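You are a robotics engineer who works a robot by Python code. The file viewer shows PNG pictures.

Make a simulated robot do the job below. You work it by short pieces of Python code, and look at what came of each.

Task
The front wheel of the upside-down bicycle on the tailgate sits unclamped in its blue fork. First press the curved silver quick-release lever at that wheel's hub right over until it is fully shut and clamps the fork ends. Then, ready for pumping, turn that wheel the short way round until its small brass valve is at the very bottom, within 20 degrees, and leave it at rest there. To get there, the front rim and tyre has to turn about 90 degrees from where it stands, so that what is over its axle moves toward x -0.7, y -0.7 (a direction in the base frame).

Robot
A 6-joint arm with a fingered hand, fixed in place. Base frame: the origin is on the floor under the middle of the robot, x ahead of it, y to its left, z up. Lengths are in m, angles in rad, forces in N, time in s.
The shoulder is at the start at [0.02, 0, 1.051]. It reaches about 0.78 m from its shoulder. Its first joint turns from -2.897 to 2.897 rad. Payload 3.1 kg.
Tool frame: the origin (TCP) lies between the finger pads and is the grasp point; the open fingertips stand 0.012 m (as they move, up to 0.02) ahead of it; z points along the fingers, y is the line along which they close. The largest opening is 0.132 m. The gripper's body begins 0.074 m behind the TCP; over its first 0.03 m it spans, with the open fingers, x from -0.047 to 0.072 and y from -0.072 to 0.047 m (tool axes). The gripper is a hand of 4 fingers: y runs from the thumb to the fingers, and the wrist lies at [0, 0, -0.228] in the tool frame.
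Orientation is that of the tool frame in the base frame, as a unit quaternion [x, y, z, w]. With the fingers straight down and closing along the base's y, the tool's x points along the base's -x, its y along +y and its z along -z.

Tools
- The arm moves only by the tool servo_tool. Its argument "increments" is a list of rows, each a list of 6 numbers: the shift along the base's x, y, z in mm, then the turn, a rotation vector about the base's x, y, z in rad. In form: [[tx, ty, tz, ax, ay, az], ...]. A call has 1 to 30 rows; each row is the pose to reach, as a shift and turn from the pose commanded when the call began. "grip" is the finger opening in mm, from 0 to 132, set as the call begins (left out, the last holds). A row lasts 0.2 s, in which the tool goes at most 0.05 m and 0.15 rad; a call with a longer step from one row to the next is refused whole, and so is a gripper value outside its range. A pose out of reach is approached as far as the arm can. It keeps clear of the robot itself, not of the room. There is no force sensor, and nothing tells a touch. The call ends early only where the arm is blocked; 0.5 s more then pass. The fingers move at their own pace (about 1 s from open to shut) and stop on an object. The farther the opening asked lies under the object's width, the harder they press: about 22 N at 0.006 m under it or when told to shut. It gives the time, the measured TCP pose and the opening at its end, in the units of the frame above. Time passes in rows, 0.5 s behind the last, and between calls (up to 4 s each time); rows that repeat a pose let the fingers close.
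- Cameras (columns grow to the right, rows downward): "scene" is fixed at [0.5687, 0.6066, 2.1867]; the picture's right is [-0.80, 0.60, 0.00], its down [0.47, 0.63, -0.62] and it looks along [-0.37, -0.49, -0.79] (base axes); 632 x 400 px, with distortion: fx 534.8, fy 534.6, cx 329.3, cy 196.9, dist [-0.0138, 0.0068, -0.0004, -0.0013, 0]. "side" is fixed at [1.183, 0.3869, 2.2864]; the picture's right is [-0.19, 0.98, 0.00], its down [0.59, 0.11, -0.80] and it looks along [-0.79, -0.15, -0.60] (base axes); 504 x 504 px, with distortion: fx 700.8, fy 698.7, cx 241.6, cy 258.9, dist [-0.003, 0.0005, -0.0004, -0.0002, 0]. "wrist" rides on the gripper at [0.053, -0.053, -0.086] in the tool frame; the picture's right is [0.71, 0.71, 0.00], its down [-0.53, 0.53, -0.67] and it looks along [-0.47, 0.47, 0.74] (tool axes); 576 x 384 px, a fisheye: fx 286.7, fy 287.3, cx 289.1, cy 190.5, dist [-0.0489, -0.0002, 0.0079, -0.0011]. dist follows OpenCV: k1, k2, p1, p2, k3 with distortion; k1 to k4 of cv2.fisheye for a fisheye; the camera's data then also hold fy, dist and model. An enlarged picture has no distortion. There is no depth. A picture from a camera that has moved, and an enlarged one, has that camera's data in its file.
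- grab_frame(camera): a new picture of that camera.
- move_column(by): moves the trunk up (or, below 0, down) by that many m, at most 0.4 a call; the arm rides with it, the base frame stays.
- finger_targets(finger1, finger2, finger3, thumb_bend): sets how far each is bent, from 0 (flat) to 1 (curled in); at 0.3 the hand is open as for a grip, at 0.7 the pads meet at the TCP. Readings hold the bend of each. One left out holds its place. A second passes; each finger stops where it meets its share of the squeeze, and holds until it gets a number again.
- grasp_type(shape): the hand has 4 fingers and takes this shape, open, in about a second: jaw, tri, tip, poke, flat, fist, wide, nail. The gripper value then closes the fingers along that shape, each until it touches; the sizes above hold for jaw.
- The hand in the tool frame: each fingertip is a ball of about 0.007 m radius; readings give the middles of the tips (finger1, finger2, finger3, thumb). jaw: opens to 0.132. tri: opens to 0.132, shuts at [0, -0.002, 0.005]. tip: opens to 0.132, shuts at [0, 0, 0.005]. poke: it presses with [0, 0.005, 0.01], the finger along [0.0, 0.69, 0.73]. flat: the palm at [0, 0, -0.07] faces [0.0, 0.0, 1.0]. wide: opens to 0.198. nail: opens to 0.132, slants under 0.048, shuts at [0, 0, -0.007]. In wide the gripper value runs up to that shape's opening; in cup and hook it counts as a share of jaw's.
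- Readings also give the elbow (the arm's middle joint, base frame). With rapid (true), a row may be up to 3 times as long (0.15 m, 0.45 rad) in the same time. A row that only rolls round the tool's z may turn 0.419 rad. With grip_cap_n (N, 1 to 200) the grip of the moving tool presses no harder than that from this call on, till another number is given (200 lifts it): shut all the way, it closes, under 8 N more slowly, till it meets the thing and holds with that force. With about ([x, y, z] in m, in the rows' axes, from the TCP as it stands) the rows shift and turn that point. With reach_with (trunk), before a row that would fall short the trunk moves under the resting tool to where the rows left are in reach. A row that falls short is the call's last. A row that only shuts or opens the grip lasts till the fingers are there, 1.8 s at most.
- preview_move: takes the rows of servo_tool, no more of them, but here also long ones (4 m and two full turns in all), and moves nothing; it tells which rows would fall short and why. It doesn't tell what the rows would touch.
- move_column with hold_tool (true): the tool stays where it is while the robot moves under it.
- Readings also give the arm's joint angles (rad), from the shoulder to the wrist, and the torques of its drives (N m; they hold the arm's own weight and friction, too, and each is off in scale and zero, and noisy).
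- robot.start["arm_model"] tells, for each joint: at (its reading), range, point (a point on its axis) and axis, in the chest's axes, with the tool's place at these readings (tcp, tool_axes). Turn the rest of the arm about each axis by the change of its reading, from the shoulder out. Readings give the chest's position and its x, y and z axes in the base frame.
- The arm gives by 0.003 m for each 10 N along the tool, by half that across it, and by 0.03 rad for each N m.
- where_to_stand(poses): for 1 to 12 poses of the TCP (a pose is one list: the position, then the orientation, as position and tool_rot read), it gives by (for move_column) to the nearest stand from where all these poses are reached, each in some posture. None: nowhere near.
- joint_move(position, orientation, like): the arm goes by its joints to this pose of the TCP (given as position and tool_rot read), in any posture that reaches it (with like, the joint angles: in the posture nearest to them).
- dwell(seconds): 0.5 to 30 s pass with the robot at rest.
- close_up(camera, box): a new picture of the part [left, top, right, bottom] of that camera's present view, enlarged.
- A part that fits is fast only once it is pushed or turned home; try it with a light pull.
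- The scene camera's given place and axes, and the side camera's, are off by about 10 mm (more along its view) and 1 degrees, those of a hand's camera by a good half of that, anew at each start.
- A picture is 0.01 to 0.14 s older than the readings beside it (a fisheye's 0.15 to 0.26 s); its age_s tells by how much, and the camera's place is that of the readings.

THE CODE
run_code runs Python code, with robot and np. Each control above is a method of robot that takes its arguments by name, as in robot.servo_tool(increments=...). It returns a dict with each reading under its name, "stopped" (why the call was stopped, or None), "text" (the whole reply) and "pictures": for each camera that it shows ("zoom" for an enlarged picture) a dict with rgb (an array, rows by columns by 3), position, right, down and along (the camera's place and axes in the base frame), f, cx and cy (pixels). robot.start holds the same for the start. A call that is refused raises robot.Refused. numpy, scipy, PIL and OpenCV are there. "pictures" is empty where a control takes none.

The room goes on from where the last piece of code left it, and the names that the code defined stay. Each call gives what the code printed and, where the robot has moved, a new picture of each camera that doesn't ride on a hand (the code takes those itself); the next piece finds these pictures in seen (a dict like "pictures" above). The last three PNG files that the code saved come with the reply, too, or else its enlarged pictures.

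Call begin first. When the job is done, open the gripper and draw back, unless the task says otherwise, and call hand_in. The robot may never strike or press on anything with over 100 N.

Request:
begin()

```text
The code runs in /workdir/runs/start0.
time: 0.0
position: [0.2402, -0.0603, 1.1876]
tool_rot: [0.0, 1.0, 0.0, 0.0]
grip_width: 0.1322
shape: jaw
bend: [0.3, 0.3, 0.3, 0.3]
fingertips: [[0.0712, 0.0001, 0.0054], [-0.0002, 0.072, 0.0058], [-0.072, -0.0005, 0.0049], [-0.0002, -0.0733, 0.0049]]
joint angles: [0.269, -0.223, 0.0, 1.58, 0.0, 1.784, -1.84]
joint torques: [0.09, -2.05, 0.02, -2.63, -0.04, -0.01, 0.02]
elbow: [-0.0077, 0.0067, 1.3257]
trunk travel left (down, up): [-0.175, 0.211]
chest position: [-0.0002, -0.0006, 1.0503]
chest axes: [[1.0, 0.0, -0.0004], [0.0, 1.0, -0.0007], [0.0004, 0.0007, 1.0]]
at 0 s; pictures: scene, side
```

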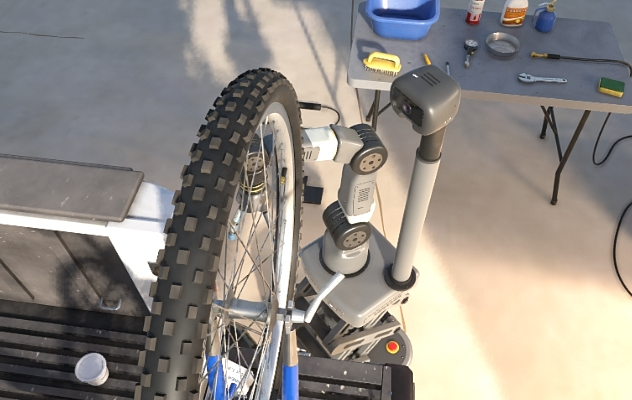

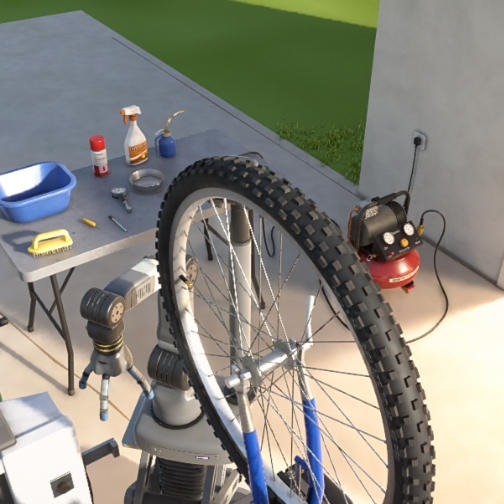

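```python
import json
print(robot.start.keys())
print(robot.start['arm_model'])
for k,v in robot.start['pictures'].items():
    print(k,{a:b for a,b in v.items() if a!='rgb'})
from PIL import Image
r=robot.close_up(camera='scene',box=[200,250,360,380]); Image.fromarray(r['pictures']['zoom']['rgb']).save('a.png'); z1=r['pictures']['zoom']
print({a:b for a,b in z1.items() if a!='rgb'}, z1['rgb'].shape)
r=robot.close_up(camera='side',box=[210,280,340,410]); Image.fromarray(r['pictures']['zoom']['rgb']).save('b.png'); z2=r['pictures']['zoom']
print({a:b for a,b in z2.items() if a!='rgb'}, z2['rgb'].shape)
r=robot.grab_frame(camera='wrist'); Image.fromarray(r['pictures']['wrist']['rgb']).save('c.png')
print({a:b for a,b in r['pictures']['wrist'].items() if a!='rgb'})
print(r['text'])
```

```text
dict_keys(['stopped', 'text', 'time', 'position', 'tool_rot', 'grip_width', 'shape', 'bend', 'fingertips', 'joint angles', 'joint torques', 'elbow', 'trunk travel left (down, up)', 'chest position', 'chest axes', 'pictures', 'arm_model'])
{'at': [0.26896, -0.2227, 0.0, 1.58005, -0.00017, 1.78425, -1.83975], 'range': [[-2.86234, 2.86234], [-1.46608, 2.05949], [0.0, 0.0], [0.03491, 2.56563], [-2.86234, 2.86234], [-2.00713, 2.00713], [-3.00197, 3.00197]], 'point': [[0.0196, -0.0006, -0.1504], [0.0196, -0.0007, 0.0007], [0.002, 0.0041, 0.0811], [-0.0074, 0.0065, 0.276], [0.0672, -0.0141, 0.3272], [0.2404, -0.0618, 0.3662], [0.2404, -0.0618, 0.2962]], 'axis': [[0.0004, 0.0007, -1.0], [0.2657, 0.9641, 0.0007], [0.0, 0.0, 0.0], [0.2657, 0.9641, 0.0007], [0.9421, -0.2598, 0.2121], [0.2657, 0.964, 0.0007], [0.0004, 0.0006, -1.0]], 'slides': [False, False, False, False, False, False, False], 'tcp': [0.2405, -0.0617, 0.1383], 'tool_axes': [[-1.0, 0.0, -0.0004], [0.0, 1.0, 0.0006], [0.0004, 0.0006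, -1.0]]}
scene {'position': array([0.5687, 0.6066, 2.1867]), 'right': array([-0.7964,  0.6048,  0.    ]), 'down': array([ 0.4749,  0.6254, -0.6191]), 'along': array([-0.3744, -0.4931, -0.7853]), 'f': 534.8, 'cx': 329.3, 'cy': 196.9, 'fy': 534.6, 'dist': array([-0.0138,  0.0068, -0.0004, -0.0013,  0.    ]), 'model': 'radial', 'age_s': 0.046}
wrist {'position': array([ 0.1884, -0.1126,  1.2745]), 'right': array([-7.077e-01,  7.065e-01,  2.000e-04]), 'down': array([0.5255, 0.5262, 0.6685]), 'along': array([ 0.4721,  0.4733, -0.7437]), 'f': 286.7, 'cx': 289.1, 'cy': 190.5, 'fy': 287.3, 'dist': array([-0.0489, -0.0002,  0.0079, -0.0011]), 'model': 'fisheye', 'age_s': 0.185}
side {'position': array([1.183 , 0.3869, 2.2864]), 'right': array([-0.1921,  0.9814,  0.    ]), 'down': array([ 0.5855,  0.1146, -0.8025]), 'along': array([-0.7875, -0.1542, -0.5967]), 'f': 700.8, 'cx': 241.6, 'cy': 258.9, 'fy': 698.7, 'dist': array([-0.003 ,  0.0005, -0.0004, -0.0002,  0.    ]), 'model': 'radial', 'age_s': 0.033}
{'position': array([0.5687, 0.6066, 2.1867]), 'right': array([-0.7964,  0.6048,  0.    ]), 'down': array([ 0.4749,  0.6254, -0.6191]), 'along': array([-0.3744, -0.4931, -0.7853]), 'f': 1623.6, 'cx': 465.6, 'cy': -161.5, 'age_s': 0.046} (396, 632, 3)
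{'position': array([1.183 , 0.3869, 2.2864]), 'right': array([-0.1921,  0.9814,  0.    ]), 'down': array([ 0.5855,  0.1146, -0.8025]), 'along': array([-0.7875, -0.1542, -0.5967]), 'f': 2707.5, 'cx': 122.6, 'cy': -81.8, 'age_s': 0.033} (504, 504, 3)
{'position': array([ 0.1884, -0.1126,  1.2745]), 'right': array([-7.077e-01,  7.065e-01,  2.000e-04]), 'down': array([0.5255, 0.5262, 0.6685]), 'along': array([ 0.4721,  0.4733, -0.7437]), 'f': 286.7, 'cx': 289.1, 'cy': 190.5, 'fy': 287.3, 'dist': array([-0.0489, -0.0002,  0.0079, -0.0011]), 'model': 'fisheye', 'age_s': 0.185}
taken
at 0 s; pictures: a.png, b.png, c.png
```

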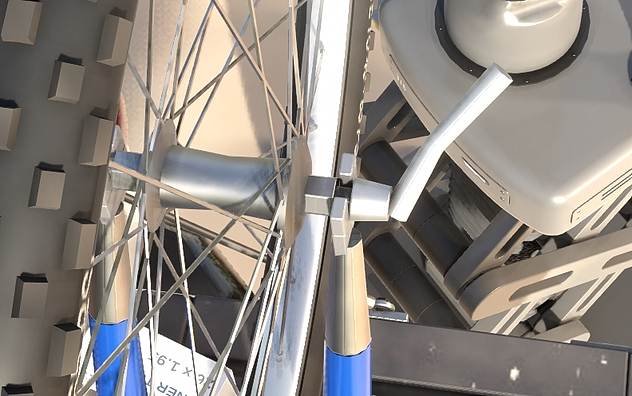

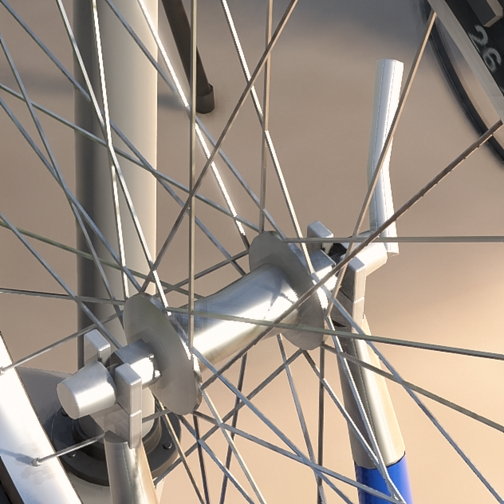

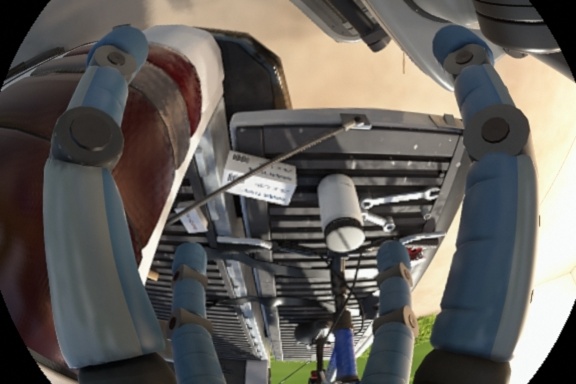

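```python
import cv2
from scipy.spatial.transform import Rotation as Rot
np.set_printoptions(precision=4,suppress=True)
def ray(c,uv):
    u,v=uv
    fx=c['f'];fy=c.get('fy',fx)
    K=np.array([[fx,0,c['cx']],[0,fy,c['cy']],[0,0,1.]])
    p=np.array([[[u,v]]],float)
    if c.get('model')=='fisheye':
        x,y=cv2.fisheye.undistortPoints(p,K,np.array(c['dist'],float))[0,0]
    elif c.get('dist') is not None:
        x,y=cv2.undistortPoints(p,K,np.array(c['dist'],float))[0,0]
    else:
        x,y=(u-c['cx'])/fx,(v-c['cy'])/fy
    d=x*np.array(c['right'])+y*np.array(c['down'])+np.array(c['along'])
    return np.array(c['position']),d/np.linalg.norm(d)
def proj(c,P):
    P=np.atleast_2d(np.array(P,float))-np.array(c['position'])
    Q=np.stack([P@c['right'],P@c['down'],P@c['along']],1)
    fx=c['f'];fy=c.get('fy',fx)
    K=np.array([[fx,0,c['cx']],[0,fy,c['cy']],[0,0,1.]])
    if c.get('model')=='fisheye':
        r=np.hypot(Q[:,0],Q[:,1]);th=np.arctan2(r,Q[:,2]);k=c['dist']
        td=th*(1+k[0]*th**2+k[1]*th**4+k[2]*th**6+k[3]*th**8)
        return np.stack([fx*td*Q[:,0]/r+c['cx'],fy*td*Q[:,1]/r+c['cy']],1)
    d=np.array(c['dist'],float) if c.get('dist') is not None else np.zeros(5)
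    return cv2.projectPoints(Q,np.zeros(3),np.zeros(3),K,d)[0][:,0]
def tri(*obs):
    A=np.zeros((3,3));b=np.zeros(3);rs=[]
    for c,uv in obs:
        o,d=ray(c,uv);M=np.eye(3)-np.outer(d,d);A+=M;b+=M@o;rs.append((o,M))
    P=np.linalg.solve(A,b)
    return P,np.array([np.linalg.norm(M@(P-o)) for o,M in rs])
def onplane(c,uv,p0,n):
    o,d=ray(c,uv);t=np.dot(np.array(p0)-o,n)/np.dot(d,n);return o+t*d
print('tip',tri((z1,(503,72)),(z2,(390,62))))
print('bend',tri((z1,(437,143)),(z2,(380,162))))
print('base',tri((z1,(398,217)),(z2,(385,248))))
print('flange lever side',tri((z1,(297,194)),(z2,(288,288))))
print('flange far side',tri((z1,(160,175)),(z2,(163,354))))
print('blue top lever',tri((z1,(348,350)),(z2,(380,462))))
def zoom(cam,box,name=None):
    r=robot.close_up(camera=cam,box=list(box));z=r['pictures']['zoom']
    if name: Image.fromarray(z['rgb']).save(name)
    return z
z3=zoom('scene',[130,50,370,250],'a.png')
z4=zoom('side',[140,140,330,330],'b.png')
z5=zoom('side',[140,290,354,504],'c.png')
```

```text
tip (array([0.3448, 0.3358, 1.591 ]), array([0.0055, 0.0055]))
bend (array([0.3805, 0.337 , 1.5697]), array([0.005, 0.005]))
base (array([0.4076, 0.3445, 1.5488]), array([0.0064, 0.0064]))
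flange lever side (array([0.4359, 0.3099, 1.5481]), array([0.0059, 0.0059]))
flange far side (array([0.4786, 0.2679, 1.5479]), array([0.0047, 0.0047]))
blue top lever (array([0.4437, 0.3513, 1.4677]), array([0.006, 0.006]))
at 0 s; pictures: a.png, b.png, c.png
```

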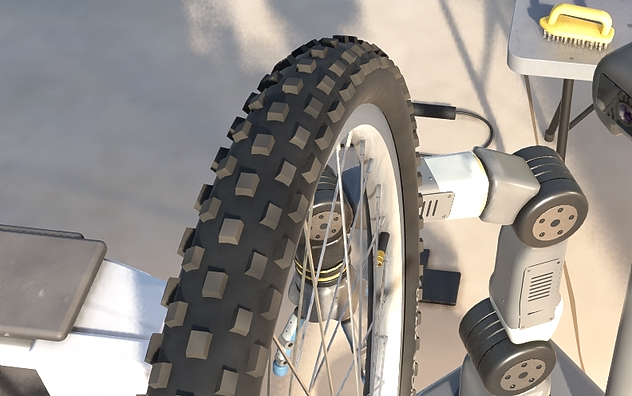

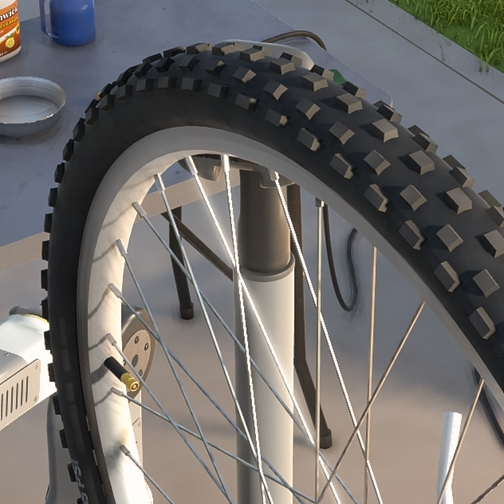

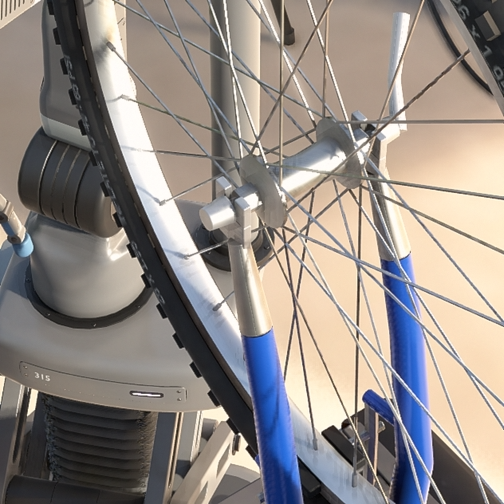

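```python
S=robot.start['pictures']['scene'];D=robot.start['pictures']['side']
print('valve tip',tri((z3,(380,262)),(z4,(133,386))))
print('valve base',tri((z3,(385,235)),(z4,(110,362))))
print('mast collar',tri((S,(428,160)),(z4,(266,272))))
print('mast base',tri((S,(400,280)),(z5,(233,245))))
am=robot.start['arm_model']
AT=np.array(am['at']);PT=np.array(am['point']);AX=np.array(am['axis']);TCP0=np.array(am['tcp']);R0=np.array(am['tool_axes']).T
RNG=np.array(am['range'])
def fk(q,chest):
    R=np.eye(3);t=np.zeros(3);pts=[]
    for i in range(7):
        pts.append(R@PT[i]+t)
        if i==2: continue
        Ri=Rot.from_rotvec(AX[i]/np.linalg.norm(AX[i])*(q[i]-AT[i])).as_matrix()
        t=R@(PT[i]-Ri@PT[i])+t;R=R@Ri
    return R@TCP0+t+chest,R@R0,np.array(pts)+chest
print(fk(AT,np.array(robot.start['chest position'])))
p,R,pts=fk(AT,np.array(robot.start['chest position']))
print(proj(S,pts),proj(D,pts))
ft=np.array(robot.start['fingertips'])@R.T+p
print(proj(S,ft),proj(D,ft))
z6=zoom('side',[60,240,220,440],'a.png')
z7=zoom('scene',[280,50,480,300],'b.png')
Image.fromarray(S['rgb']).resize((1264,800),Image.LANCZOS).save('c.png')
```

```text
valve tip (array([0.2996, 0.129 , 1.5435]), array([0.0055, 0.0055]))
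valve base (array([0.281 , 0.109 , 1.5453]), array([0.0056, 0.0056]))
mast collar (array([-0.0156,  0.1551,  1.4136]), array([0.0089, 0.0089]))
mast base (array([-0.0054,  0.1547,  0.9511]), array([0.0096, 0.0096]))
(array([ 0.2403, -0.0623,  1.1886]), array([[-1.    ,  0.    ,  0.0004],
       [ 0.    ,  1.    ,  0.0006],
       [-0.0004,  0.0006, -1.    ]]), array([[ 0.0194, -0.0012,  0.8999],
       [ 0.0194, -0.0013,  1.051 ],
       [ 0.0018,  0.0035,  1.1314],
       [-0.0076,  0.0059,  1.3263],
       [ 0.067 , -0.0147,  1.3775],
       [ 0.2402, -0.0624,  1.4165],
       [ 0.2402, -0.0624,  1.3465]]))
[[353.9301 251.7785]
 [356.0081 220.6412]
 [363.9434 199.6693]
 [372.3505 144.3892]
 [340.5528 137.3522]
 [256.9765 147.5782]
 [260.5504 170.8379]] [[180.4666 408.7313]
 [177.2061 367.1949]
 [179.2443 338.5398]
 [176.7552 272.1308]
 [156.6654 273.0055]
 [104.7821 308.5472]
 [108.951  335.6235]]
[[292.9008 202.4882]
 [285.0958 237.8395]
 [240.8671 232.3645]
 [250.7247 197.2946]] [[128.6553 368.8589]
 [150.7661 397.9971]
 [105.706  418.8137]
 [ 84.6444 387.7634]]
at 0 s; pictures: a.png, b.png, c.png
```

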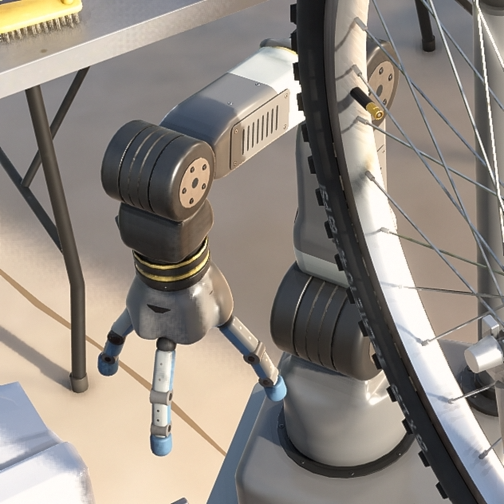

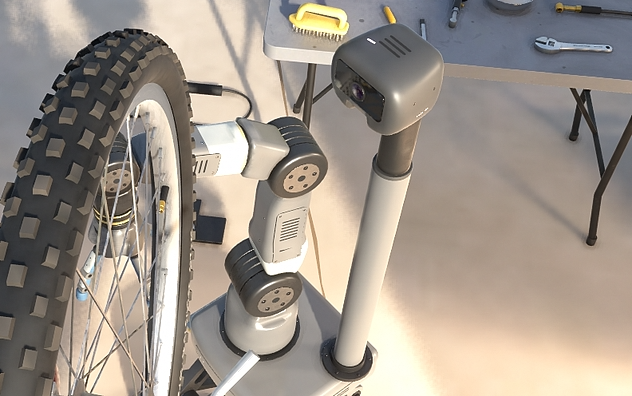

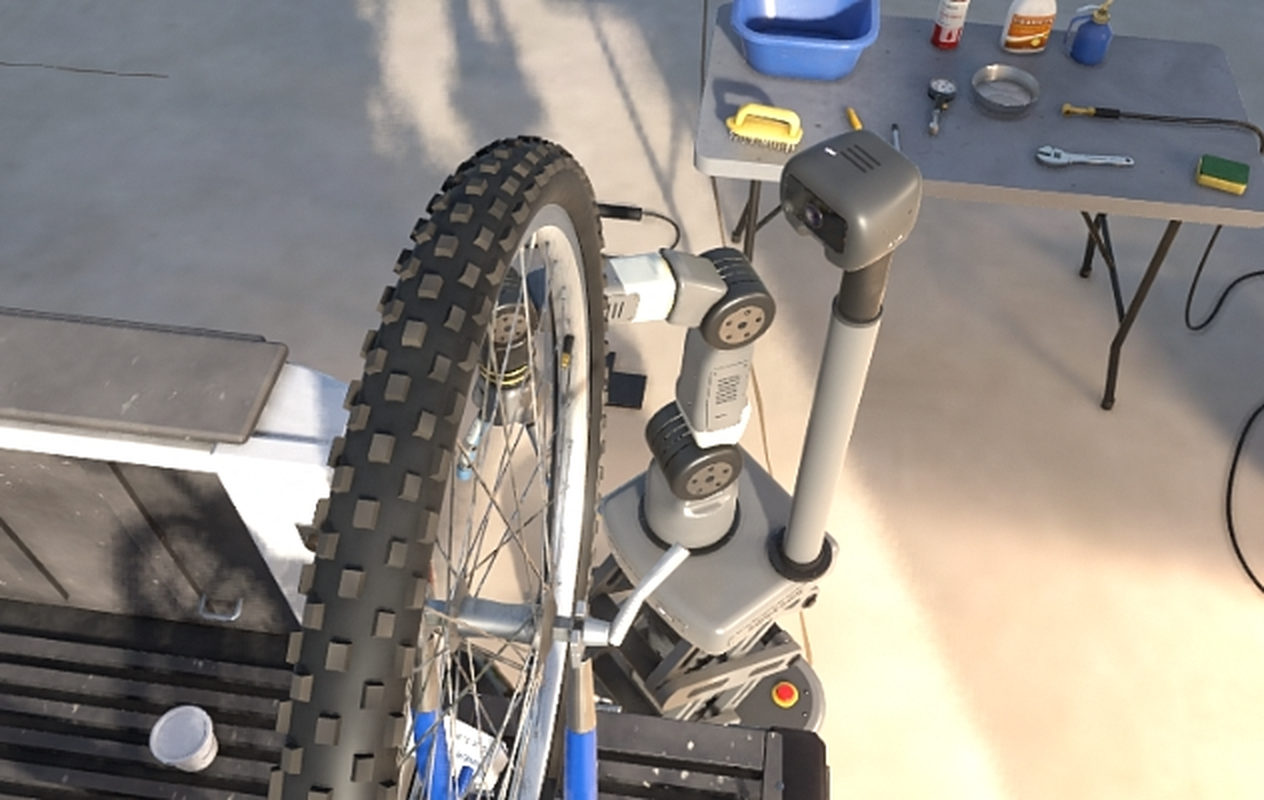

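```python
C=np.array([0.457,0.289,1.548]);A=np.array([-1,1,0])/2**.5;H=np.array([-1,-1,0])/2**.5;Z=np.array([0,0,1.])
def W(a,h,z): return C+a*A+h*H+z*Z
def toW(P): 
    d=np.array(P)-C;return np.stack([d@A,d@H,d@Z],-1)
def overlay(c,ptsets,name,scale=2):
    im=cv2.resize(c['rgb'],None,fx=scale,fy=scale,interpolation=cv2.INTER_CUBIC).copy()
    cols=[(255,0,0),(0,255,0),(255,255,0),(0,255,255),(255,0,255)]
    for i,P in enumerate(ptsets):
        for u,v in proj(c,P):
            if np.isfinite(u) and abs(u)<5000 and abs(v)<5000: cv2.circle(im,(int((u+.5)*scale),int((v+.5)*scale)),2,cols[i%5],-1)
    Image.fromarray(im).save(name)
th=np.radians(np.arange(0,360,3))
circ=lambda r,a=0:np.array([W(a,r*np.cos(t),r*np.sin(t)) for t in th])
overlay(S,[circ(.335),circ(.265)],'a.png');overlay(D,[circ(.335),circ(.265)],'b.png')
print('truck corner',tri((S,(172,192)),(D,(47,394))))
for z in (0.7,0.8,0.9): print(onplane(S,(412,368),[0,0,z],Z),onplane(S,(300,356),[0,0,z],Z),onplane(D,(115,442),[0,0,z],Z))
Wc=robot.start['pictures']['wrist']
print('tailgate corner',tri((S,(412,368)),(Wc,(463,120))))
print('grip end',onplane(Wc,(337,185),[0,0,.85],Z))
```

```text
truck corner (array([ 0.4149, -0.1138,  1.3564]), array([0.0002, 0.0002]))
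[0.0465 0.3065 0.7   ] [0.2786 0.0857 0.7   ] [ 0.0052 -0.2057  0.7   ]
[0.0816 0.3267 0.8   ] [0.2981 0.1207 0.8   ] [ 0.0794 -0.1683  0.8   ]
[0.1168 0.3469 0.9   ] [0.3176 0.1557 0.9   ] [ 0.1537 -0.131   0.9   ]
tailgate corner (array([0.0798, 0.3233, 0.7843]), array([0.0035, 0.0035]))
grip end [0.3805 0.2142 0.85  ]
at 0 s; pictures: a.png, b.png
```

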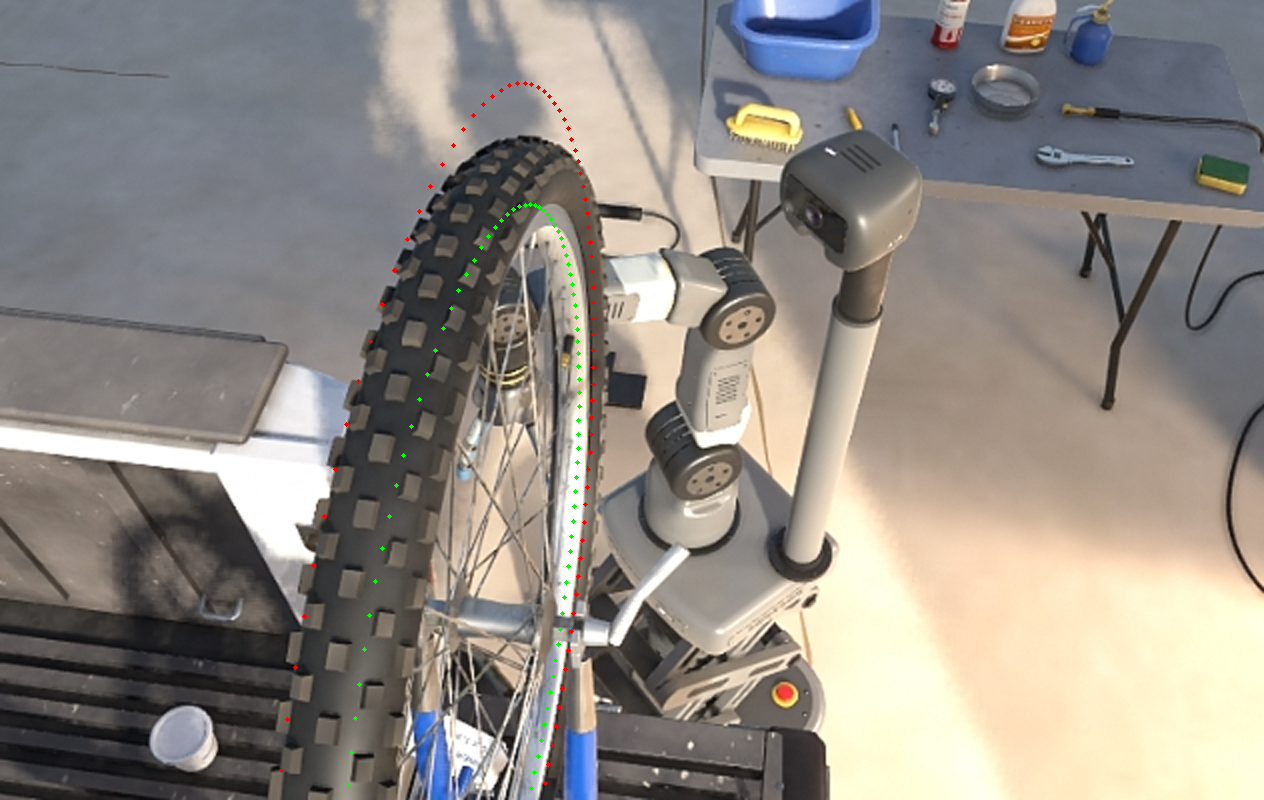

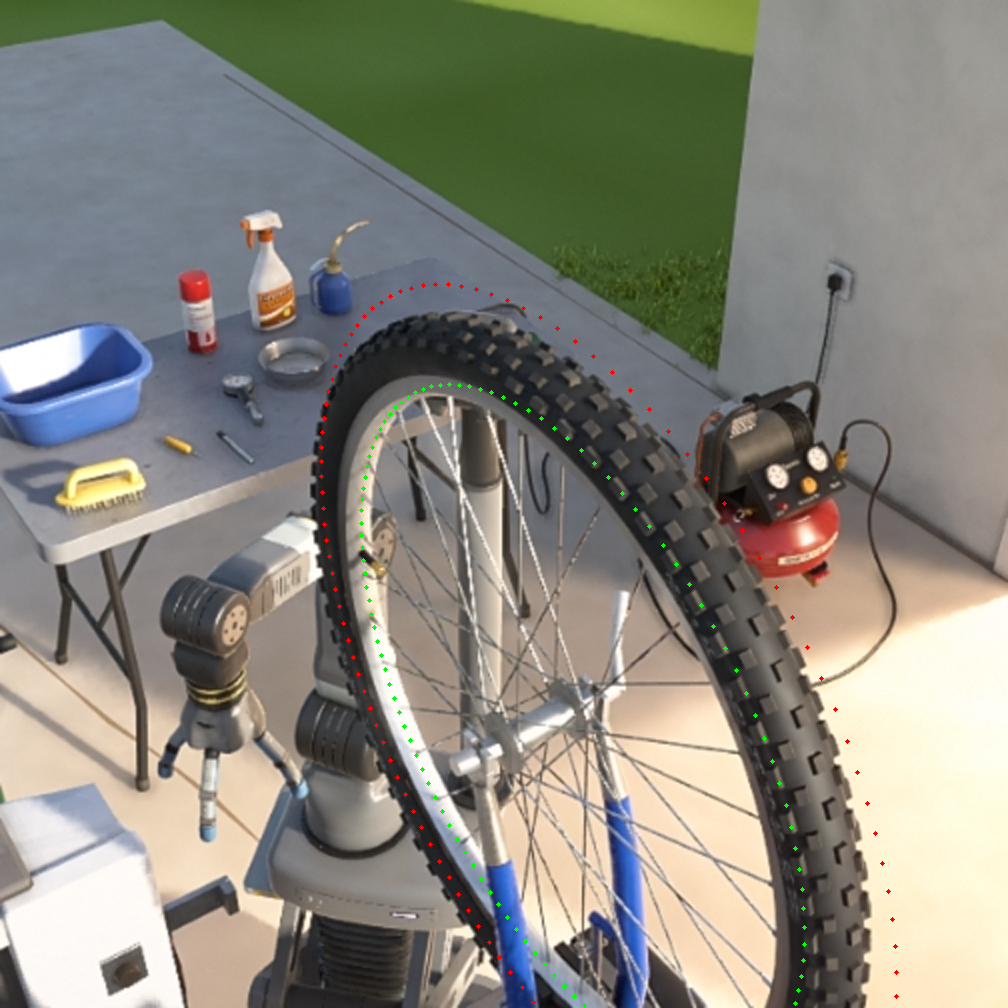

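```python
st={'r':robot.start}
def upd(r):
    st['r']=r
    if r.get('stopped'): print('STOPPED',r['stopped'])
    return r
def pose():
    r=st['r'];return np.array(r['position']),Rot.from_quat(r['tool_rot']).as_matrix()
def show(r=None):
    r=r or st['r']
    print('t',r['time'],'p',r['position'],'W',toW(r['position']),'q',r['joint angles'],'tq',r['joint torques'],'bend',r['bend'],'chest',r['chest position'])
ims=[]
for sh in ['poke','fist','flat']:
    r=upd(robot.grasp_type(shape=sh));print(r['text'])
    z=zoom('side',[60,320,170,430])
    w=robot.grab_frame(camera='wrist')['pictures']['wrist']
    ims.append(np.hstack([cv2.resize(z['rgb'],(384,384)),w['rgb']]))
Image.fromarray(np.vstack(ims)).save('a.png')
```

```text
time: 1.6
position: [0.2401, -0.0604, 1.1879]
tool_rot: [0.0, 1.0, -0.001, 0.0]
grip_width: 0.0
shape: poke
bend: [0.77, 0.76, 0.77, 0.92]
fingertips: [[0.0179, -0.0003, -0.0259], [-0.0004, 0.0183, -0.0233], [-0.018, -0.0002, -0.026], [0.0002, 0.001, 0.0045]]
joint angles: [0.269, -0.222, 0.0, 1.58, 0.0, 1.785, -1.84]
joint torques: [0.0, -2.07, 0.02, -2.68, -0.03, -0.03, 0.01]
elbow: [-0.0077, 0.0067, 1.3257]
trunk travel left (down, up): [-0.175, 0.211]
chest position: [-0.0002, -0.0006, 1.0503]
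chest axes: [[1.0, 0.0, -0.0004], [0.0, 1.0, -0.0007], [0.0004, 0.0007, 1.0]]
time: 3.2
position: [0.2402, -0.0604, 1.1878]
tool_rot: [0.0, 1.0, -0.001, 0.0]
grip_width: 0.0
shape: fist
bend: [0.75, 0.72, 0.75, 0.8]
fingertips: [[0.0027, 0.0, -0.0052], [0.0002, 0.0074, 0.0], [-0.003, -0.0009, -0.0033], [0.0008, 0.0072, -0.0143]]
joint angles: [0.269, -0.222, 0.0, 1.58, -0.002, 1.785, -1.84]
joint torques: [0.08, -2.12, -0.01, -2.73, -0.03, -0.02, 0.01]
elbow: [-0.0077, 0.0067, 1.3257]
trunk travel left (down, up): [-0.175, 0.211]
chest position: [-0.0002, -0.0006, 1.0503]
chest axes: [[1.0, 0.0, -0.0004], [0.0, 1.0, -0.0007], [0.0004, 0.0007, 1.0]]
time: 4.1
position: [0.2401, -0.0603, 1.1878]
tool_rot: [0.0, 1.0, -0.001, 0.0]
grip_width: 0.126
shape: flat
bend: [0.61, 0.55, 0.61, 0.82]
fingertips: [[0.0158, 0.0001, 0.0121], [-0.0002, 0.026, 0.0135], [-0.0164, -0.0002, 0.0119], [-0.0002, 0.023, -0.0081]]
joint angles: [0.269, -0.223, 0.0, 1.58, -0.002, 1.785, -1.84]
joint torques: [0.07, -2.11, 0.08, -2.67, -0.03, 0.0, 0.01]
elbow: [-0.0077, 0.0067, 1.3257]
trunk travel left (down, up): [-0.175, 0.211]
chest position: [-0.0002, -0.0006, 1.0503]
chest axes: [[1.0, 0.0, -0.0004], [0.0, 1.0, -0.0007], [0.0004, 0.0007, 1.0]]
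at 4 s; pictures: scene, side, a.png
```

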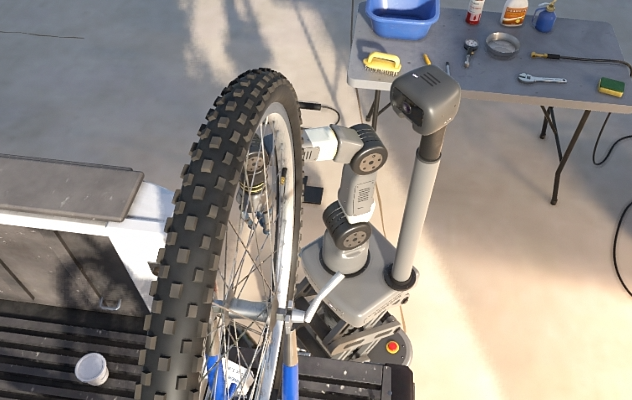

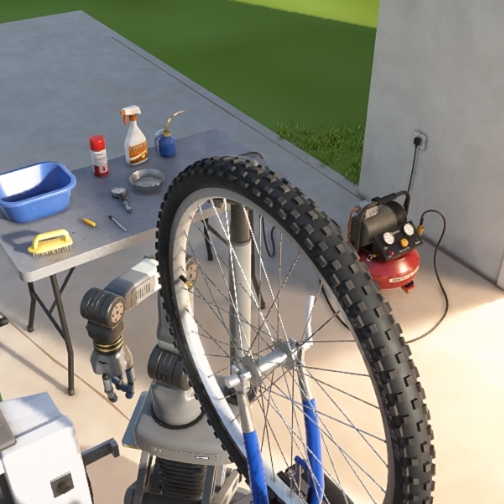

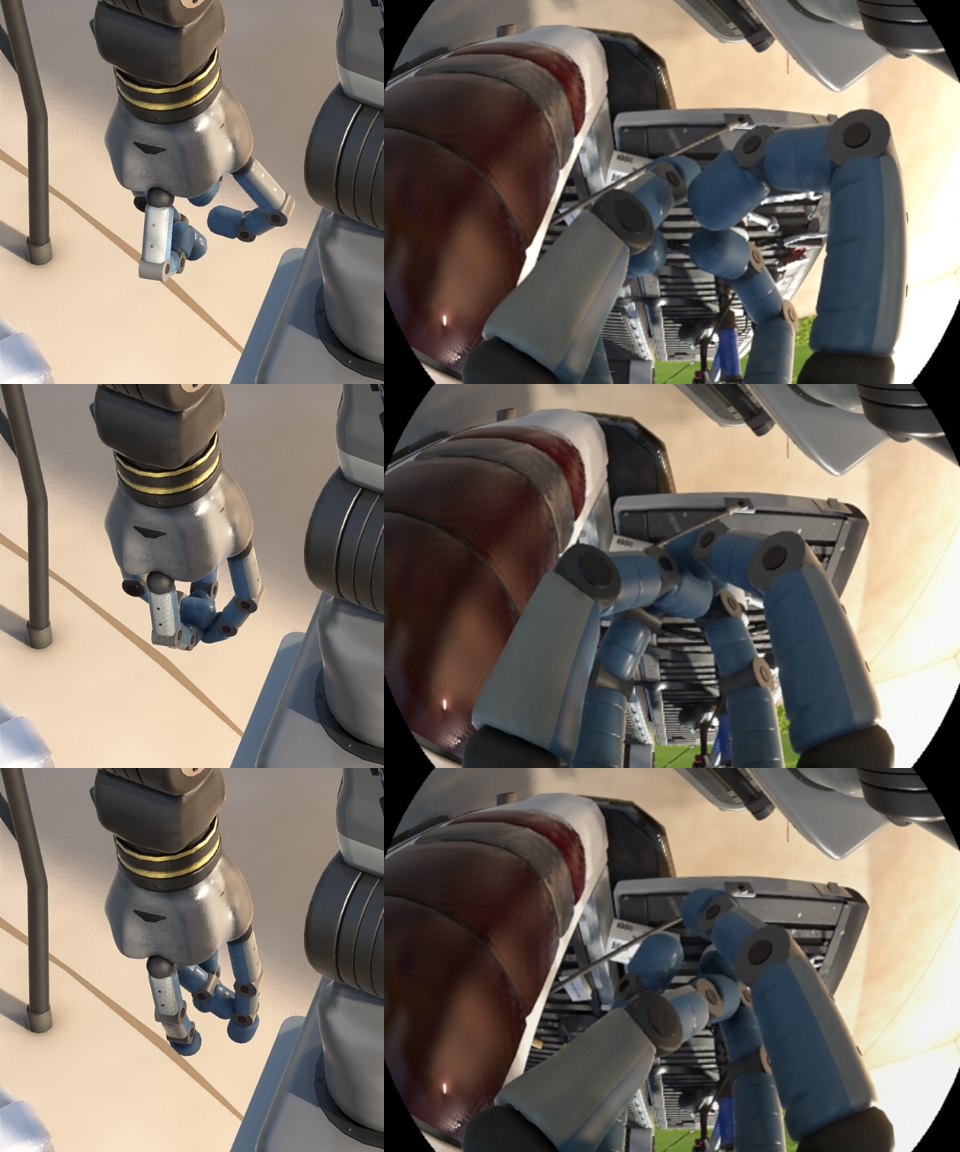

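```python
from scipy.optimize import least_squares
IDX=[0,1,3,4,5,6]
def ik(p,R,chest,q0):
    def f(x):
        q=np.zeros(7);q[IDX]=x
        pp,RR,_=fk(q,chest)
        return np.r_[pp-p,0.2*Rot.from_matrix(RR@R.T).as_rotvec()]
    x0=np.clip(np.array(q0)[IDX],RNG[IDX,0]+1e-3,RNG[IDX,1]-1e-3)
    s=least_squares(f,x0,bounds=(RNG[IDX,0],RNG[IDX,1]))
    q=np.zeros(7);q[IDX]=s.x
    return q,np.linalg.norm(s.fun)
def wheel_d(P):
    w=np.atleast_2d(toW(P));r=np.hypot(w[:,1],w[:,2])
    dt=np.hypot(r-0.288,w[:,0])-0.03
    ds=np.where(r<0.27,np.abs(w[:,0])-0.03*(1-r/0.27)-0.002,9)
    def seg(p0,p1,rad):
        p0=np.array(p0);p1=np.array(p1);d=p1-p0
        t=np.clip((w-p0)@d/(d@d),0,1);return np.linalg.norm(w-p0-t[:,None]*d,axis=1)-rad
    df=np.minimum(seg([.053,0,0],[.055,-.035,-.08],.012),seg([.055,-.035,-.08],[.055,-.15,-.36],.016))
    return np.minimum(np.minimum(dt,ds),df)
def spheres(q,chest,hand=0.05):
    p,R,pts=fk(q,chest);o=[]
    for a,b,r,n in [(pts[1],pts[3],.055,'upper'),(pts[3],pts[4],.055,'elbow'),(pts[4],pts[5],.045,'fore'),(pts[5],p-R[:,2]*.11,.045,'wrist'),(p-R[:,2]*.1,p-R[:,2]*.05,hand,'hand')]:
        for t in np.linspace(0,1,6): o.append((a+(b-a)*t,r,n))
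    o.append((p+R@[.053,-.053,-.095],.03,'cam'))
    return o
def clear(q,chest,hand=0.05):
    o=spheres(q,chest,hand);d=wheel_d(np.array([x[0] for x in o]))-np.array([x[1] for x in o]);i=d.argmin();return round(d[i],3),o[i][2]
def interp(p0,Ra,p1,Rb,ds=0.03,da=0.1,n=None):
    rv=Rot.from_matrix(Rb@Ra.T).as_rotvec()
    n=n or int(max(1,np.ceil(np.linalg.norm(p1-p0)/ds),np.ceil(np.linalg.norm(rv)/da)))
    return [(p0+(p1-p0)*t,Rot.from_rotvec(rv*t).as_matrix()@Ra) for t in np.arange(1,n+1)/n]
def rows_of(path,p0,Ra):
    return [list(map(float,np.r_[(p-p0)*1000,Rot.from_matrix(R@Ra.T).as_rotvec()])) for p,R in path]
def check(path,chest=None,q=None,hand=0.05,every=1):
    chest=np.array(st['r']['chest position']) if chest is None else chest
    q=np.array(st['r']['joint angles']) if q is None else q
    for i,(p,R) in enumerate(path):
        q,e=ik(p,R,chest,q)
        if i%every==0 or i==len(path)-1 or e>1e-3: print(i,np.round(p,3),np.round(q,2),round(e,4),clear(q,chest,hand))
    return q
def toolR(zdir,ydir):
    z=np.array(zdir,float);z/=np.linalg.norm(z);y=np.array(ydir,float);y-=z*(y@z);y/=np.linalg.norm(y)
    return np.stack([np.cross(y,z),y,z],1)
def workR(beta,e,roll=0):
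    b,e=np.radians([beta,e]);d=-H*np.cos(e)+Z*np.sin(e)
    return toolR(np.cos(b)*d-np.sin(b)*A,-A)@Rot.from_euler('z',roll,degrees=True).as_matrix()
ch=np.array(st['r']['chest position'])
for dz in (0.1,0.2):
  for beta,e in [(20,30),(40,30),(50,30),(40,10),(40,45)]:
    for P in [W(.09,-.05,-.04),W(.16,0,0),W(.15,.1,.05)]:
        q,err=ik(P,workR(beta,e),ch+[0,0,dz],[-1,0.3,0,.8,0,.3,0])
        print(dz,beta,e,toW(P),np.round(q,2),round(err,4),clear(q,ch+[0,0,dz]))
q=np.array(st['r']['joint angles'])
for j1 in np.arange(.27,-1.2,-.15):
    q[0]=j1;print(round(j1,2),clear(q,ch+[0,0,-.12]))
```

```text
0.1 20 30 [ 0.09 -0.05 -0.04] [-0.95  0.3   0.    1.41  0.7  -0.83  0.96] 0.0 (np.float64(-0.007), 'hand')
0.1 20 30 [0.16 0.   0.  ] [-1.17  0.19  0.    1.41  0.91 -0.91  0.66] 0.0 (np.float64(0.07), 'hand')
0.1 20 30 [0.15 0.1  0.05] [-1.28 -0.14  0.    1.6   1.04 -0.92  0.44] 0.0 (np.float64(0.101), 'hand')
0.1 40 30 [ 0.09 -0.05 -0.04] [-1.09  0.52  0.    0.99  1.16 -1.1   0.5 ] 0.0 (np.float64(0.006), 'hand')
0.1 40 30 [0.16 0.   0.  ] [-1.29  0.48  0.    0.92  1.21 -1.23  0.3 ] 0.0 (np.float64(0.082), 'hand')
0.1 40 30 [0.15 0.1  0.05] [-1.42  0.13  0.    1.22  1.21 -1.33  0.21] 0.0 (np.float64(0.115), 'hand')
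0.1 50 30 [ 0.09 -0.05 -0.04] [-1.14  0.79  0.    0.46  1.33 -1.22  0.19] 0.0 (np.float64(0.012), 'hand')
0.1 50 30 [0.16 0.   0.  ] [-1.32  0.83  0.    0.25  1.32 -1.32 -0.04] 0.0041 (np.float64(0.086), 'hand')
0.1 50 30 [0.15 0.1  0.05] [-1.44  0.33  0.    0.89  1.25 -1.48  0.08] 0.0 (np.float64(0.121), 'hand')
0.1 40 10 [ 0.09 -0.05 -0.04] [-1.11  0.5   0.    0.81  1.57 -1.02 -0.11] 0.0 (np.float64(0.006), 'hand')
0.1 40 10 [0.16 0.   0.  ] [-1.32  0.54  0.    0.59  1.59 -1.21 -0.32] 0.0 (np.float64(0.082), 'hand')
0.1 40 10 [0.15 0.1  0.05] [-1.45  0.19  0.    0.91  1.54 -1.34 -0.34] 0.0 (np.float64(0.116), 'hand')
0.1 40 45 [ 0.09 -0.05 -0.04] [-1.08  0.64  0.    0.94  0.96 -1.23  0.81] 0.0 (np.float64(0.003), 'hand')
0.1 40 45 [0.16 0.   0.  ] [-1.26  0.56  0.    0.92  1.   -1.33  0.61] 0.0 (np.float64(0.081), 'hand')
0.1 40 45 [0.15 0.1  0.05] [-1.37  0.18  0.    1.29  1.01 -1.42  0.55] 0.0 (np.float64(0.114), 'hand')
0.2 20 30 [ 0.09 -0.05 -0.04] [-0.95  0.36  0.    1.69  0.56 -1.11  1.21] 0.0 (np.float64(-0.007), 'hand')
0.2 20 30 [0.16 0.   0.  ] [-1.17  0.22  0.    1.74  0.75 -1.16  0.97] 0.0 (np.float64(0.07), 'hand')
0.2 20 30 [0.15 0.1  0.05] [-1.28 -0.16  0.    1.99  0.86 -1.14  0.79] 0.0 (np.float64(0.101), 'hand')
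0.2 40 30 [ 0.09 -0.05 -0.04] [-1.09  0.53  0.    1.36  1.02 -1.27  0.85] 0.0 (np.float64(0.006), 'hand')
0.2 40 30 [0.16 0.   0.  ] [-1.29  0.43  0.    1.36  1.12 -1.39  0.68] 0.0 (np.float64(0.082), 'hand')
0.2 40 30 [0.15 0.1  0.05] [-1.42  0.08  0.    1.66  1.15 -1.48  0.58] 0.0 (np.float64(0.115), 'hand')
0.2 50 30 [ 0.09 -0.05 -0.04] [-1.14  0.66  0.    1.09  1.19 -1.37  0.67] 0.0 (np.float64(0.012), 'hand')
0.2 50 30 [0.16 0.   0.  ] [-1.32  0.58  0.    1.07  1.24 -1.51  0.52] 0.0 (np.float64(0.087), 'hand')
0.2 50 30 [0.15 0.1  0.05] [-1.44  0.21  0.    1.44  1.25 -1.62  0.48] 0.0 (np.float64(0.121), 'hand')
0.2 40 10 [ 0.09 -0.05 -0.04] [-1.11  0.42  0.    1.32  1.32 -1.07  0.38] 0.0 (np.float64(0.006), 'hand')
0.2 40 10 [0.16 0.   0.  ] [-1.32  0.35  0.    1.27  1.41 -1.25  0.21] 0.0 (np.float64(0.082), 'hand')
0.2 40 10 [0.15 0.1  0.05] [-1.45  0.03  0.    1.51  1.44 -1.37  0.1 ] 0.0 (np.float64(0.116), 'hand')
0.2 40 45 [ 0.09 -0.05 -0.04] [-1.08  0.66  0.    1.26  0.89 -1.45  1.09] 0.0 (np.float64(0.003), 'hand')
0.2 40 45 [0.16 0.   0.  ] [-1.26  0.55  0.    1.31  0.96 -1.54  0.93] 0.0 (np.float64(0.081), 'hand')
0.2 40 45 [0.15 0.1  0.05] [-1.37  0.17  0.    1.68  0.99 -1.62  0.87] 0.0 (np.float64(0.114), 'hand')
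0.27 (np.float64(0.134), 'fore')
0.12 (np.float64(0.104), 'fore')
-0.03 (np.float64(0.076), 'fore')
-0.18 (np.float64(0.052), 'fore')
-0.33 (np.float64(0.036), 'fore')
-0.48 (np.float64(0.032), 'fore')
-0.63 (np.float64(0.042), 'fore')
-0.78 (np.float64(0.064), 'fore')
-0.93 (np.float64(0.092), 'fore')
-1.08 (np.float64(0.123), 'fore')
at 4 s; pictures: none, as the robot has not moved
```

```python
upd(robot.move_column(by=-0.15));show()
def run(path,grip=None,**kw):
    p0,Ra=st.get('cmd') or pose()
    r=None
    for i in range(0,len(path),30):
        seg=path[i:i+30]
        a=dict(increments=rows_of(seg,p0,Ra),**kw)
        if grip is not None and i==0: a['grip']=grip
        r=upd(robot.servo_tool(**a))
        if r.get('stopped'):
            st['cmd']=None;print(r['text']);return r
        p0,Ra=seg[-1];st['cmd']=(p0,Ra)
    return r
st['cmd']=None
p0,Ra=pose();ch=np.array(st['r']['chest position']);ax=np.array([.0194,-.0012,0])
path=[]
for t in np.linspace(0,1,19)[1:]:
    Rz=Rot.from_euler('z',1.25*t).as_matrix()
    d=p0-ax;d[:2]*=1-0.07*min(1,t*4)
    path.append((ax+Rz@d,Rz@Ra))
check(path,every=2)
print(robot.preview_move(increments=rows_of(path,p0,Ra))['text'])
```

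```text
t 6.5 p [0.2405, -0.0595, 1.0371] W [-0.0933  0.3995 -0.5109] q [0.269, -0.225, 0.0, 1.583, -0.002, 1.782, -1.84] tq [0.14, -2.34, 0.03, -2.5, -0.02, -0.1, 0.03] bend [0.59, 0.52, 0.6, 0.75] chest [0.0012, -0.0, 0.9007]
0 [ 0.241 -0.043  1.037] [ 0.19 -0.24  0.    1.6  -0.    1.78 -1.83] 0.0 (np.float64(0.134), 'fore')
2 [ 0.237 -0.012  1.037] [ 0.05 -0.27  0.    1.63 -0.    1.78 -1.83] 0.0 (np.float64(0.11), 'fore')
4 [0.231 0.018 1.037] [-0.09 -0.29  0.    1.64 -0.    1.79 -1.83] 0.0 (np.float64(0.091), 'fore')
6 [0.227 0.047 1.037] [-0.23 -0.29  0.    1.64 -0.    1.79 -1.83] 0.0 (np.float64(0.075), 'fore')
8 [0.218 0.075 1.037] [-0.37 -0.29  0.    1.64 -0.    1.79 -1.83] 0.0 (np.float64(0.065), 'fore')
10 [0.205 0.102 1.037] [-0.51 -0.29  0.    1.64 -0.    1.79 -1.83] 0.0 (np.float64(0.064), 'fore')
12 [0.189 0.127 1.037] [-0.65 -0.29  0.    1.64 -0.    1.79 -1.82] 0.0 (np.float64(0.073), 'fore')
14 [0.17  0.149 1.037] [-0.79 -0.29  0.    1.64 -0.    1.79 -1.82] 0.0 (np.float64(0.088), 'fore')
16 [0.148 0.168 1.037] [-0.93 -0.29  0.    1.64 -0.    1.79 -1.82] 0.0 (np.float64(0.11), 'fore')
17 [0.136 0.177 1.037] [-1.   -0.28  0.    1.64 -0.    1.79 -1.82] 0.0 (np.float64(0.122), 'fore')
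every row is in reach
fingertips at the last pose, as now bent (base frame): [[0.13, 0.158, 1.025], [0.108, 0.185, 1.023], [0.142, 0.192, 1.025], [0.116, 0.182, 1.043]]
at 6 s; pictures: scene, side
```

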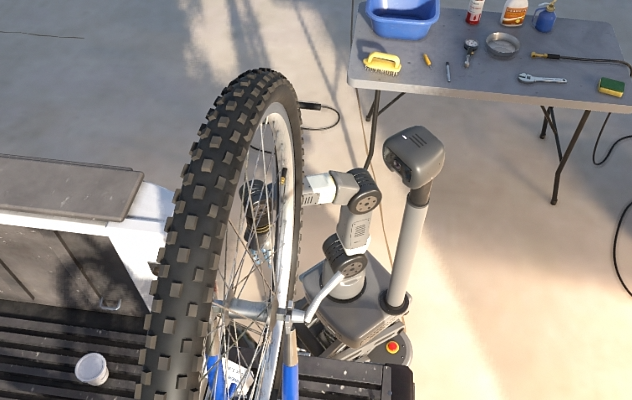

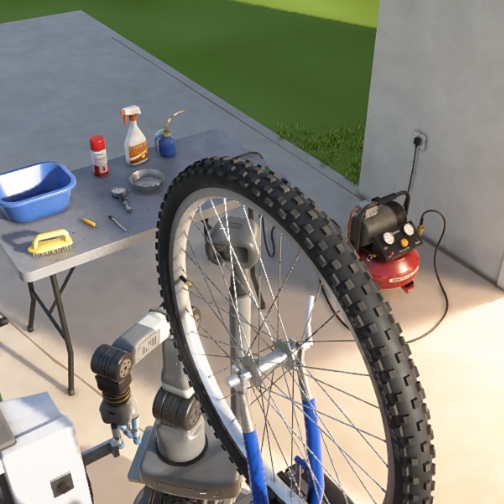

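```python
calib=[]
calib.append((st['r'],seen['scene'],seen['side']))
run(path);show()
w=robot.grab_frame(camera='wrist')['pictures']['wrist'];Image.fromarray(w['rgb']).save('a.png')
```

```text
t 10.7 p [0.1366, 0.1779, 1.0361] W [ 0.148   0.3051 -0.5119] q [-0.986, -0.288, 0.0, 1.642, 0.0, 1.789, -1.833] tq [-0.11, -1.78, -0.02, -2.54, -0.08, -0.04, 0.03] bend [0.59, 0.52, 0.6, 0.76] chest [0.0011, 0.0003, 0.9007]
at 11 s; pictures: scene, side, a.png
```

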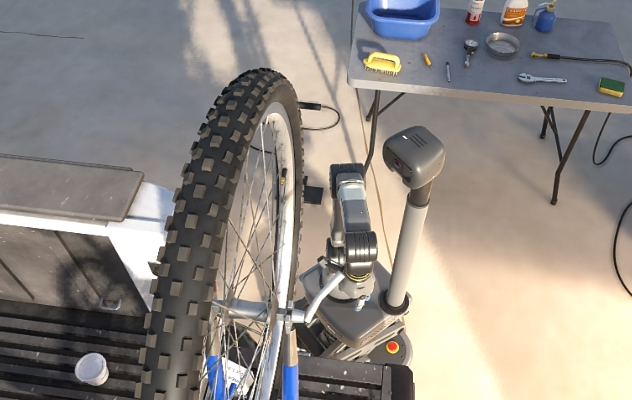

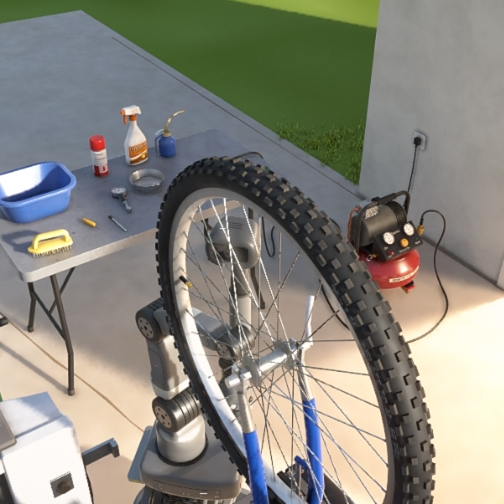

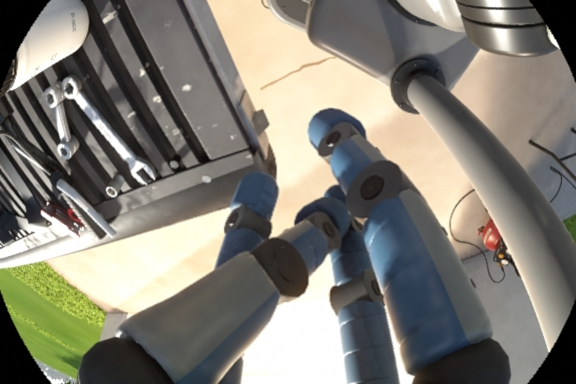

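```python
ch=np.array(st['r']['chest position']);q0=np.array(st['r']['joint angles'])
chH=ch+[0,0,0.27]
for P,b,e in [(W(.14,.14,.0),12,20),(W(.15,.12,-.02),15,15),(W(.14,.15,-.03),10,10)]:
    qv,err=ik(P,workR(b,e),chH,[-1,0.,0,1.5,0.5,-.8,0.9]);print(np.round(qv,2),err,clear(qv,chH))
qv,err=ik(W(.14,.15,-.03),workR(10,10),chH,[-1,0.,0,1.5,0.5,-.8,0.9])
for t in np.linspace(0,1,11):
    q=q0+(qv-q0)*t;p,R,_=fk(q,ch);print(np.round(p,3),toW(p),clear(q,ch))
for dz in np.linspace(0,.27,7): print(dz,clear(qv,ch+[0,0,dz],.08))
```

```text
[-1.26 -0.44  0.    2.    1.08 -0.75  0.44] 4.6964707373950036e-11 (np.float64(0.089), 'hand')
[-1.31 -0.35  0.    1.93  1.21 -0.83  0.33] 2.4013108316970176e-11 (np.float64(0.1), 'hand')
[-1.27 -0.52  0.    2.02  1.38 -0.67  0.14] 5.980815640038279e-09 (np.float64(0.082), 'hand')
[0.137 0.175 1.038] [ 0.1459  0.3068 -0.5104] (np.float64(0.12), 'fore')
[0.13  0.235 1.041] [ 0.193   0.2696 -0.5072] (np.float64(0.129), 'fore')
[0.12 0.29 1.06] [ 0.2386  0.2376 -0.4885] (np.float64(0.137), 'fore')
[0.113 0.335 1.091] [ 0.2762  0.211  -0.4568] (np.float64(0.146), 'fore')
[0.111 0.368 1.131] [ 0.3005  0.1893 -0.4166] (np.float64(0.155), 'fore')
[0.117 0.386 1.174] [ 0.3085  0.1717 -0.3736] (np.float64(0.163), 'fore')
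[0.134 0.389 1.214] [ 0.299   0.1577 -0.334 ] (np.float64(0.172), 'fore')
[0.159 0.378 1.245] [ 0.2736  0.1474 -0.3035] (np.float64(0.171), 'hand')
[0.19  0.355 1.262] [ 0.2354  0.1416 -0.2864] (np.float64(0.15), 'hand')
[0.223 0.322 1.263] [ 0.1892  0.1418 -0.2852] (np.float64(0.117), 'hand')
[0.252 0.282 1.248] [ 0.14  0.15 -0.3 ] (np.float64(0.088), 'hand')
0.0 (np.float64(0.058), 'hand')
0.045000000000000005 (np.float64(0.044), 'hand')
0.09000000000000001 (np.float64(0.039), 'hand')
0.135 (np.float64(0.041), 'hand')
0.18000000000000002 (np.float64(0.046), 'hand')
0.22500000000000003 (np.float64(0.049), 'hand')
0.27 (np.float64(0.052), 'hand')
at 11 s; pictures: none, as the robot has not moved
```

```python
qv=np.array([-1.12,-0.42,0,1.95,0.55,-0.6,0.95])
p,R,_=fk(qv,chH);print(toW(p),toW(C+R[:,2]),toW(C+R[:,1]),[clear(qv,ch+[0,0,dz],.06) for dz in np.linspace(0,.27,5)])
def jmove(q):
    ch=np.array(st['r']['chest position']);p,R,_=fk(q,ch)
    r=upd(robot.joint_move(position=list(map(float,p)),orientation=list(map(float,Rot.from_matrix(R).as_quat())),like=list(map(float,q))))
    st['cmd']=None;show();return r
qm=np.array([-1.05,-0.35,0,1.75,0.0,0.6,-0.4])
jmove(qm)
if not st['r']['stopped'] and np.abs(np.array(st['r']['joint angles'])-qm).max()<0.1:
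    jmove(qv)
w=robot.grab_frame(camera='wrist')['pictures']['wrist'];Image.fromarray(w['rgb']).save('a.png')
```

```text
[0.1621 0.1411 0.0501] [-0.0145 -0.8569  0.5153] [-0.9996 -0.0008 -0.0296] [(np.float64(0.074), 'hand'), (np.float64(0.073), 'hand'), (np.float64(0.075), 'hand'), (np.float64(0.081), 'hand'), (np.float64(0.085), 'hand')]
t 13.2 p [0.2224, 0.3508, 1.1553] W [ 0.2096  0.1222 -0.3927] q [-1.038, -0.353, 0.0, 1.747, 0.026, 0.602, -0.426] tq [0.21, -1.78, 0.0, -3.34, 0.02, -0.75, -0.02] bend [0.59, 0.52, 0.59, 0.76] chest [0.001, 0.0002, 0.9007]
t 15.1 p [0.2427, 0.3028, 1.3279] W [ 0.1613  0.1418 -0.2201] q [-1.117, -0.428, 0.0, 1.946, 0.559, -0.586, 0.942] tq [-0.24, -1.0, 0.09, -3.4, -0.13, -0.7, 0.0] bend [0.59, 0.52, 0.59, 0.76] chest [0.001, 0.0002, 0.9007]
at 15 s; pictures: scene, side, a.png
```

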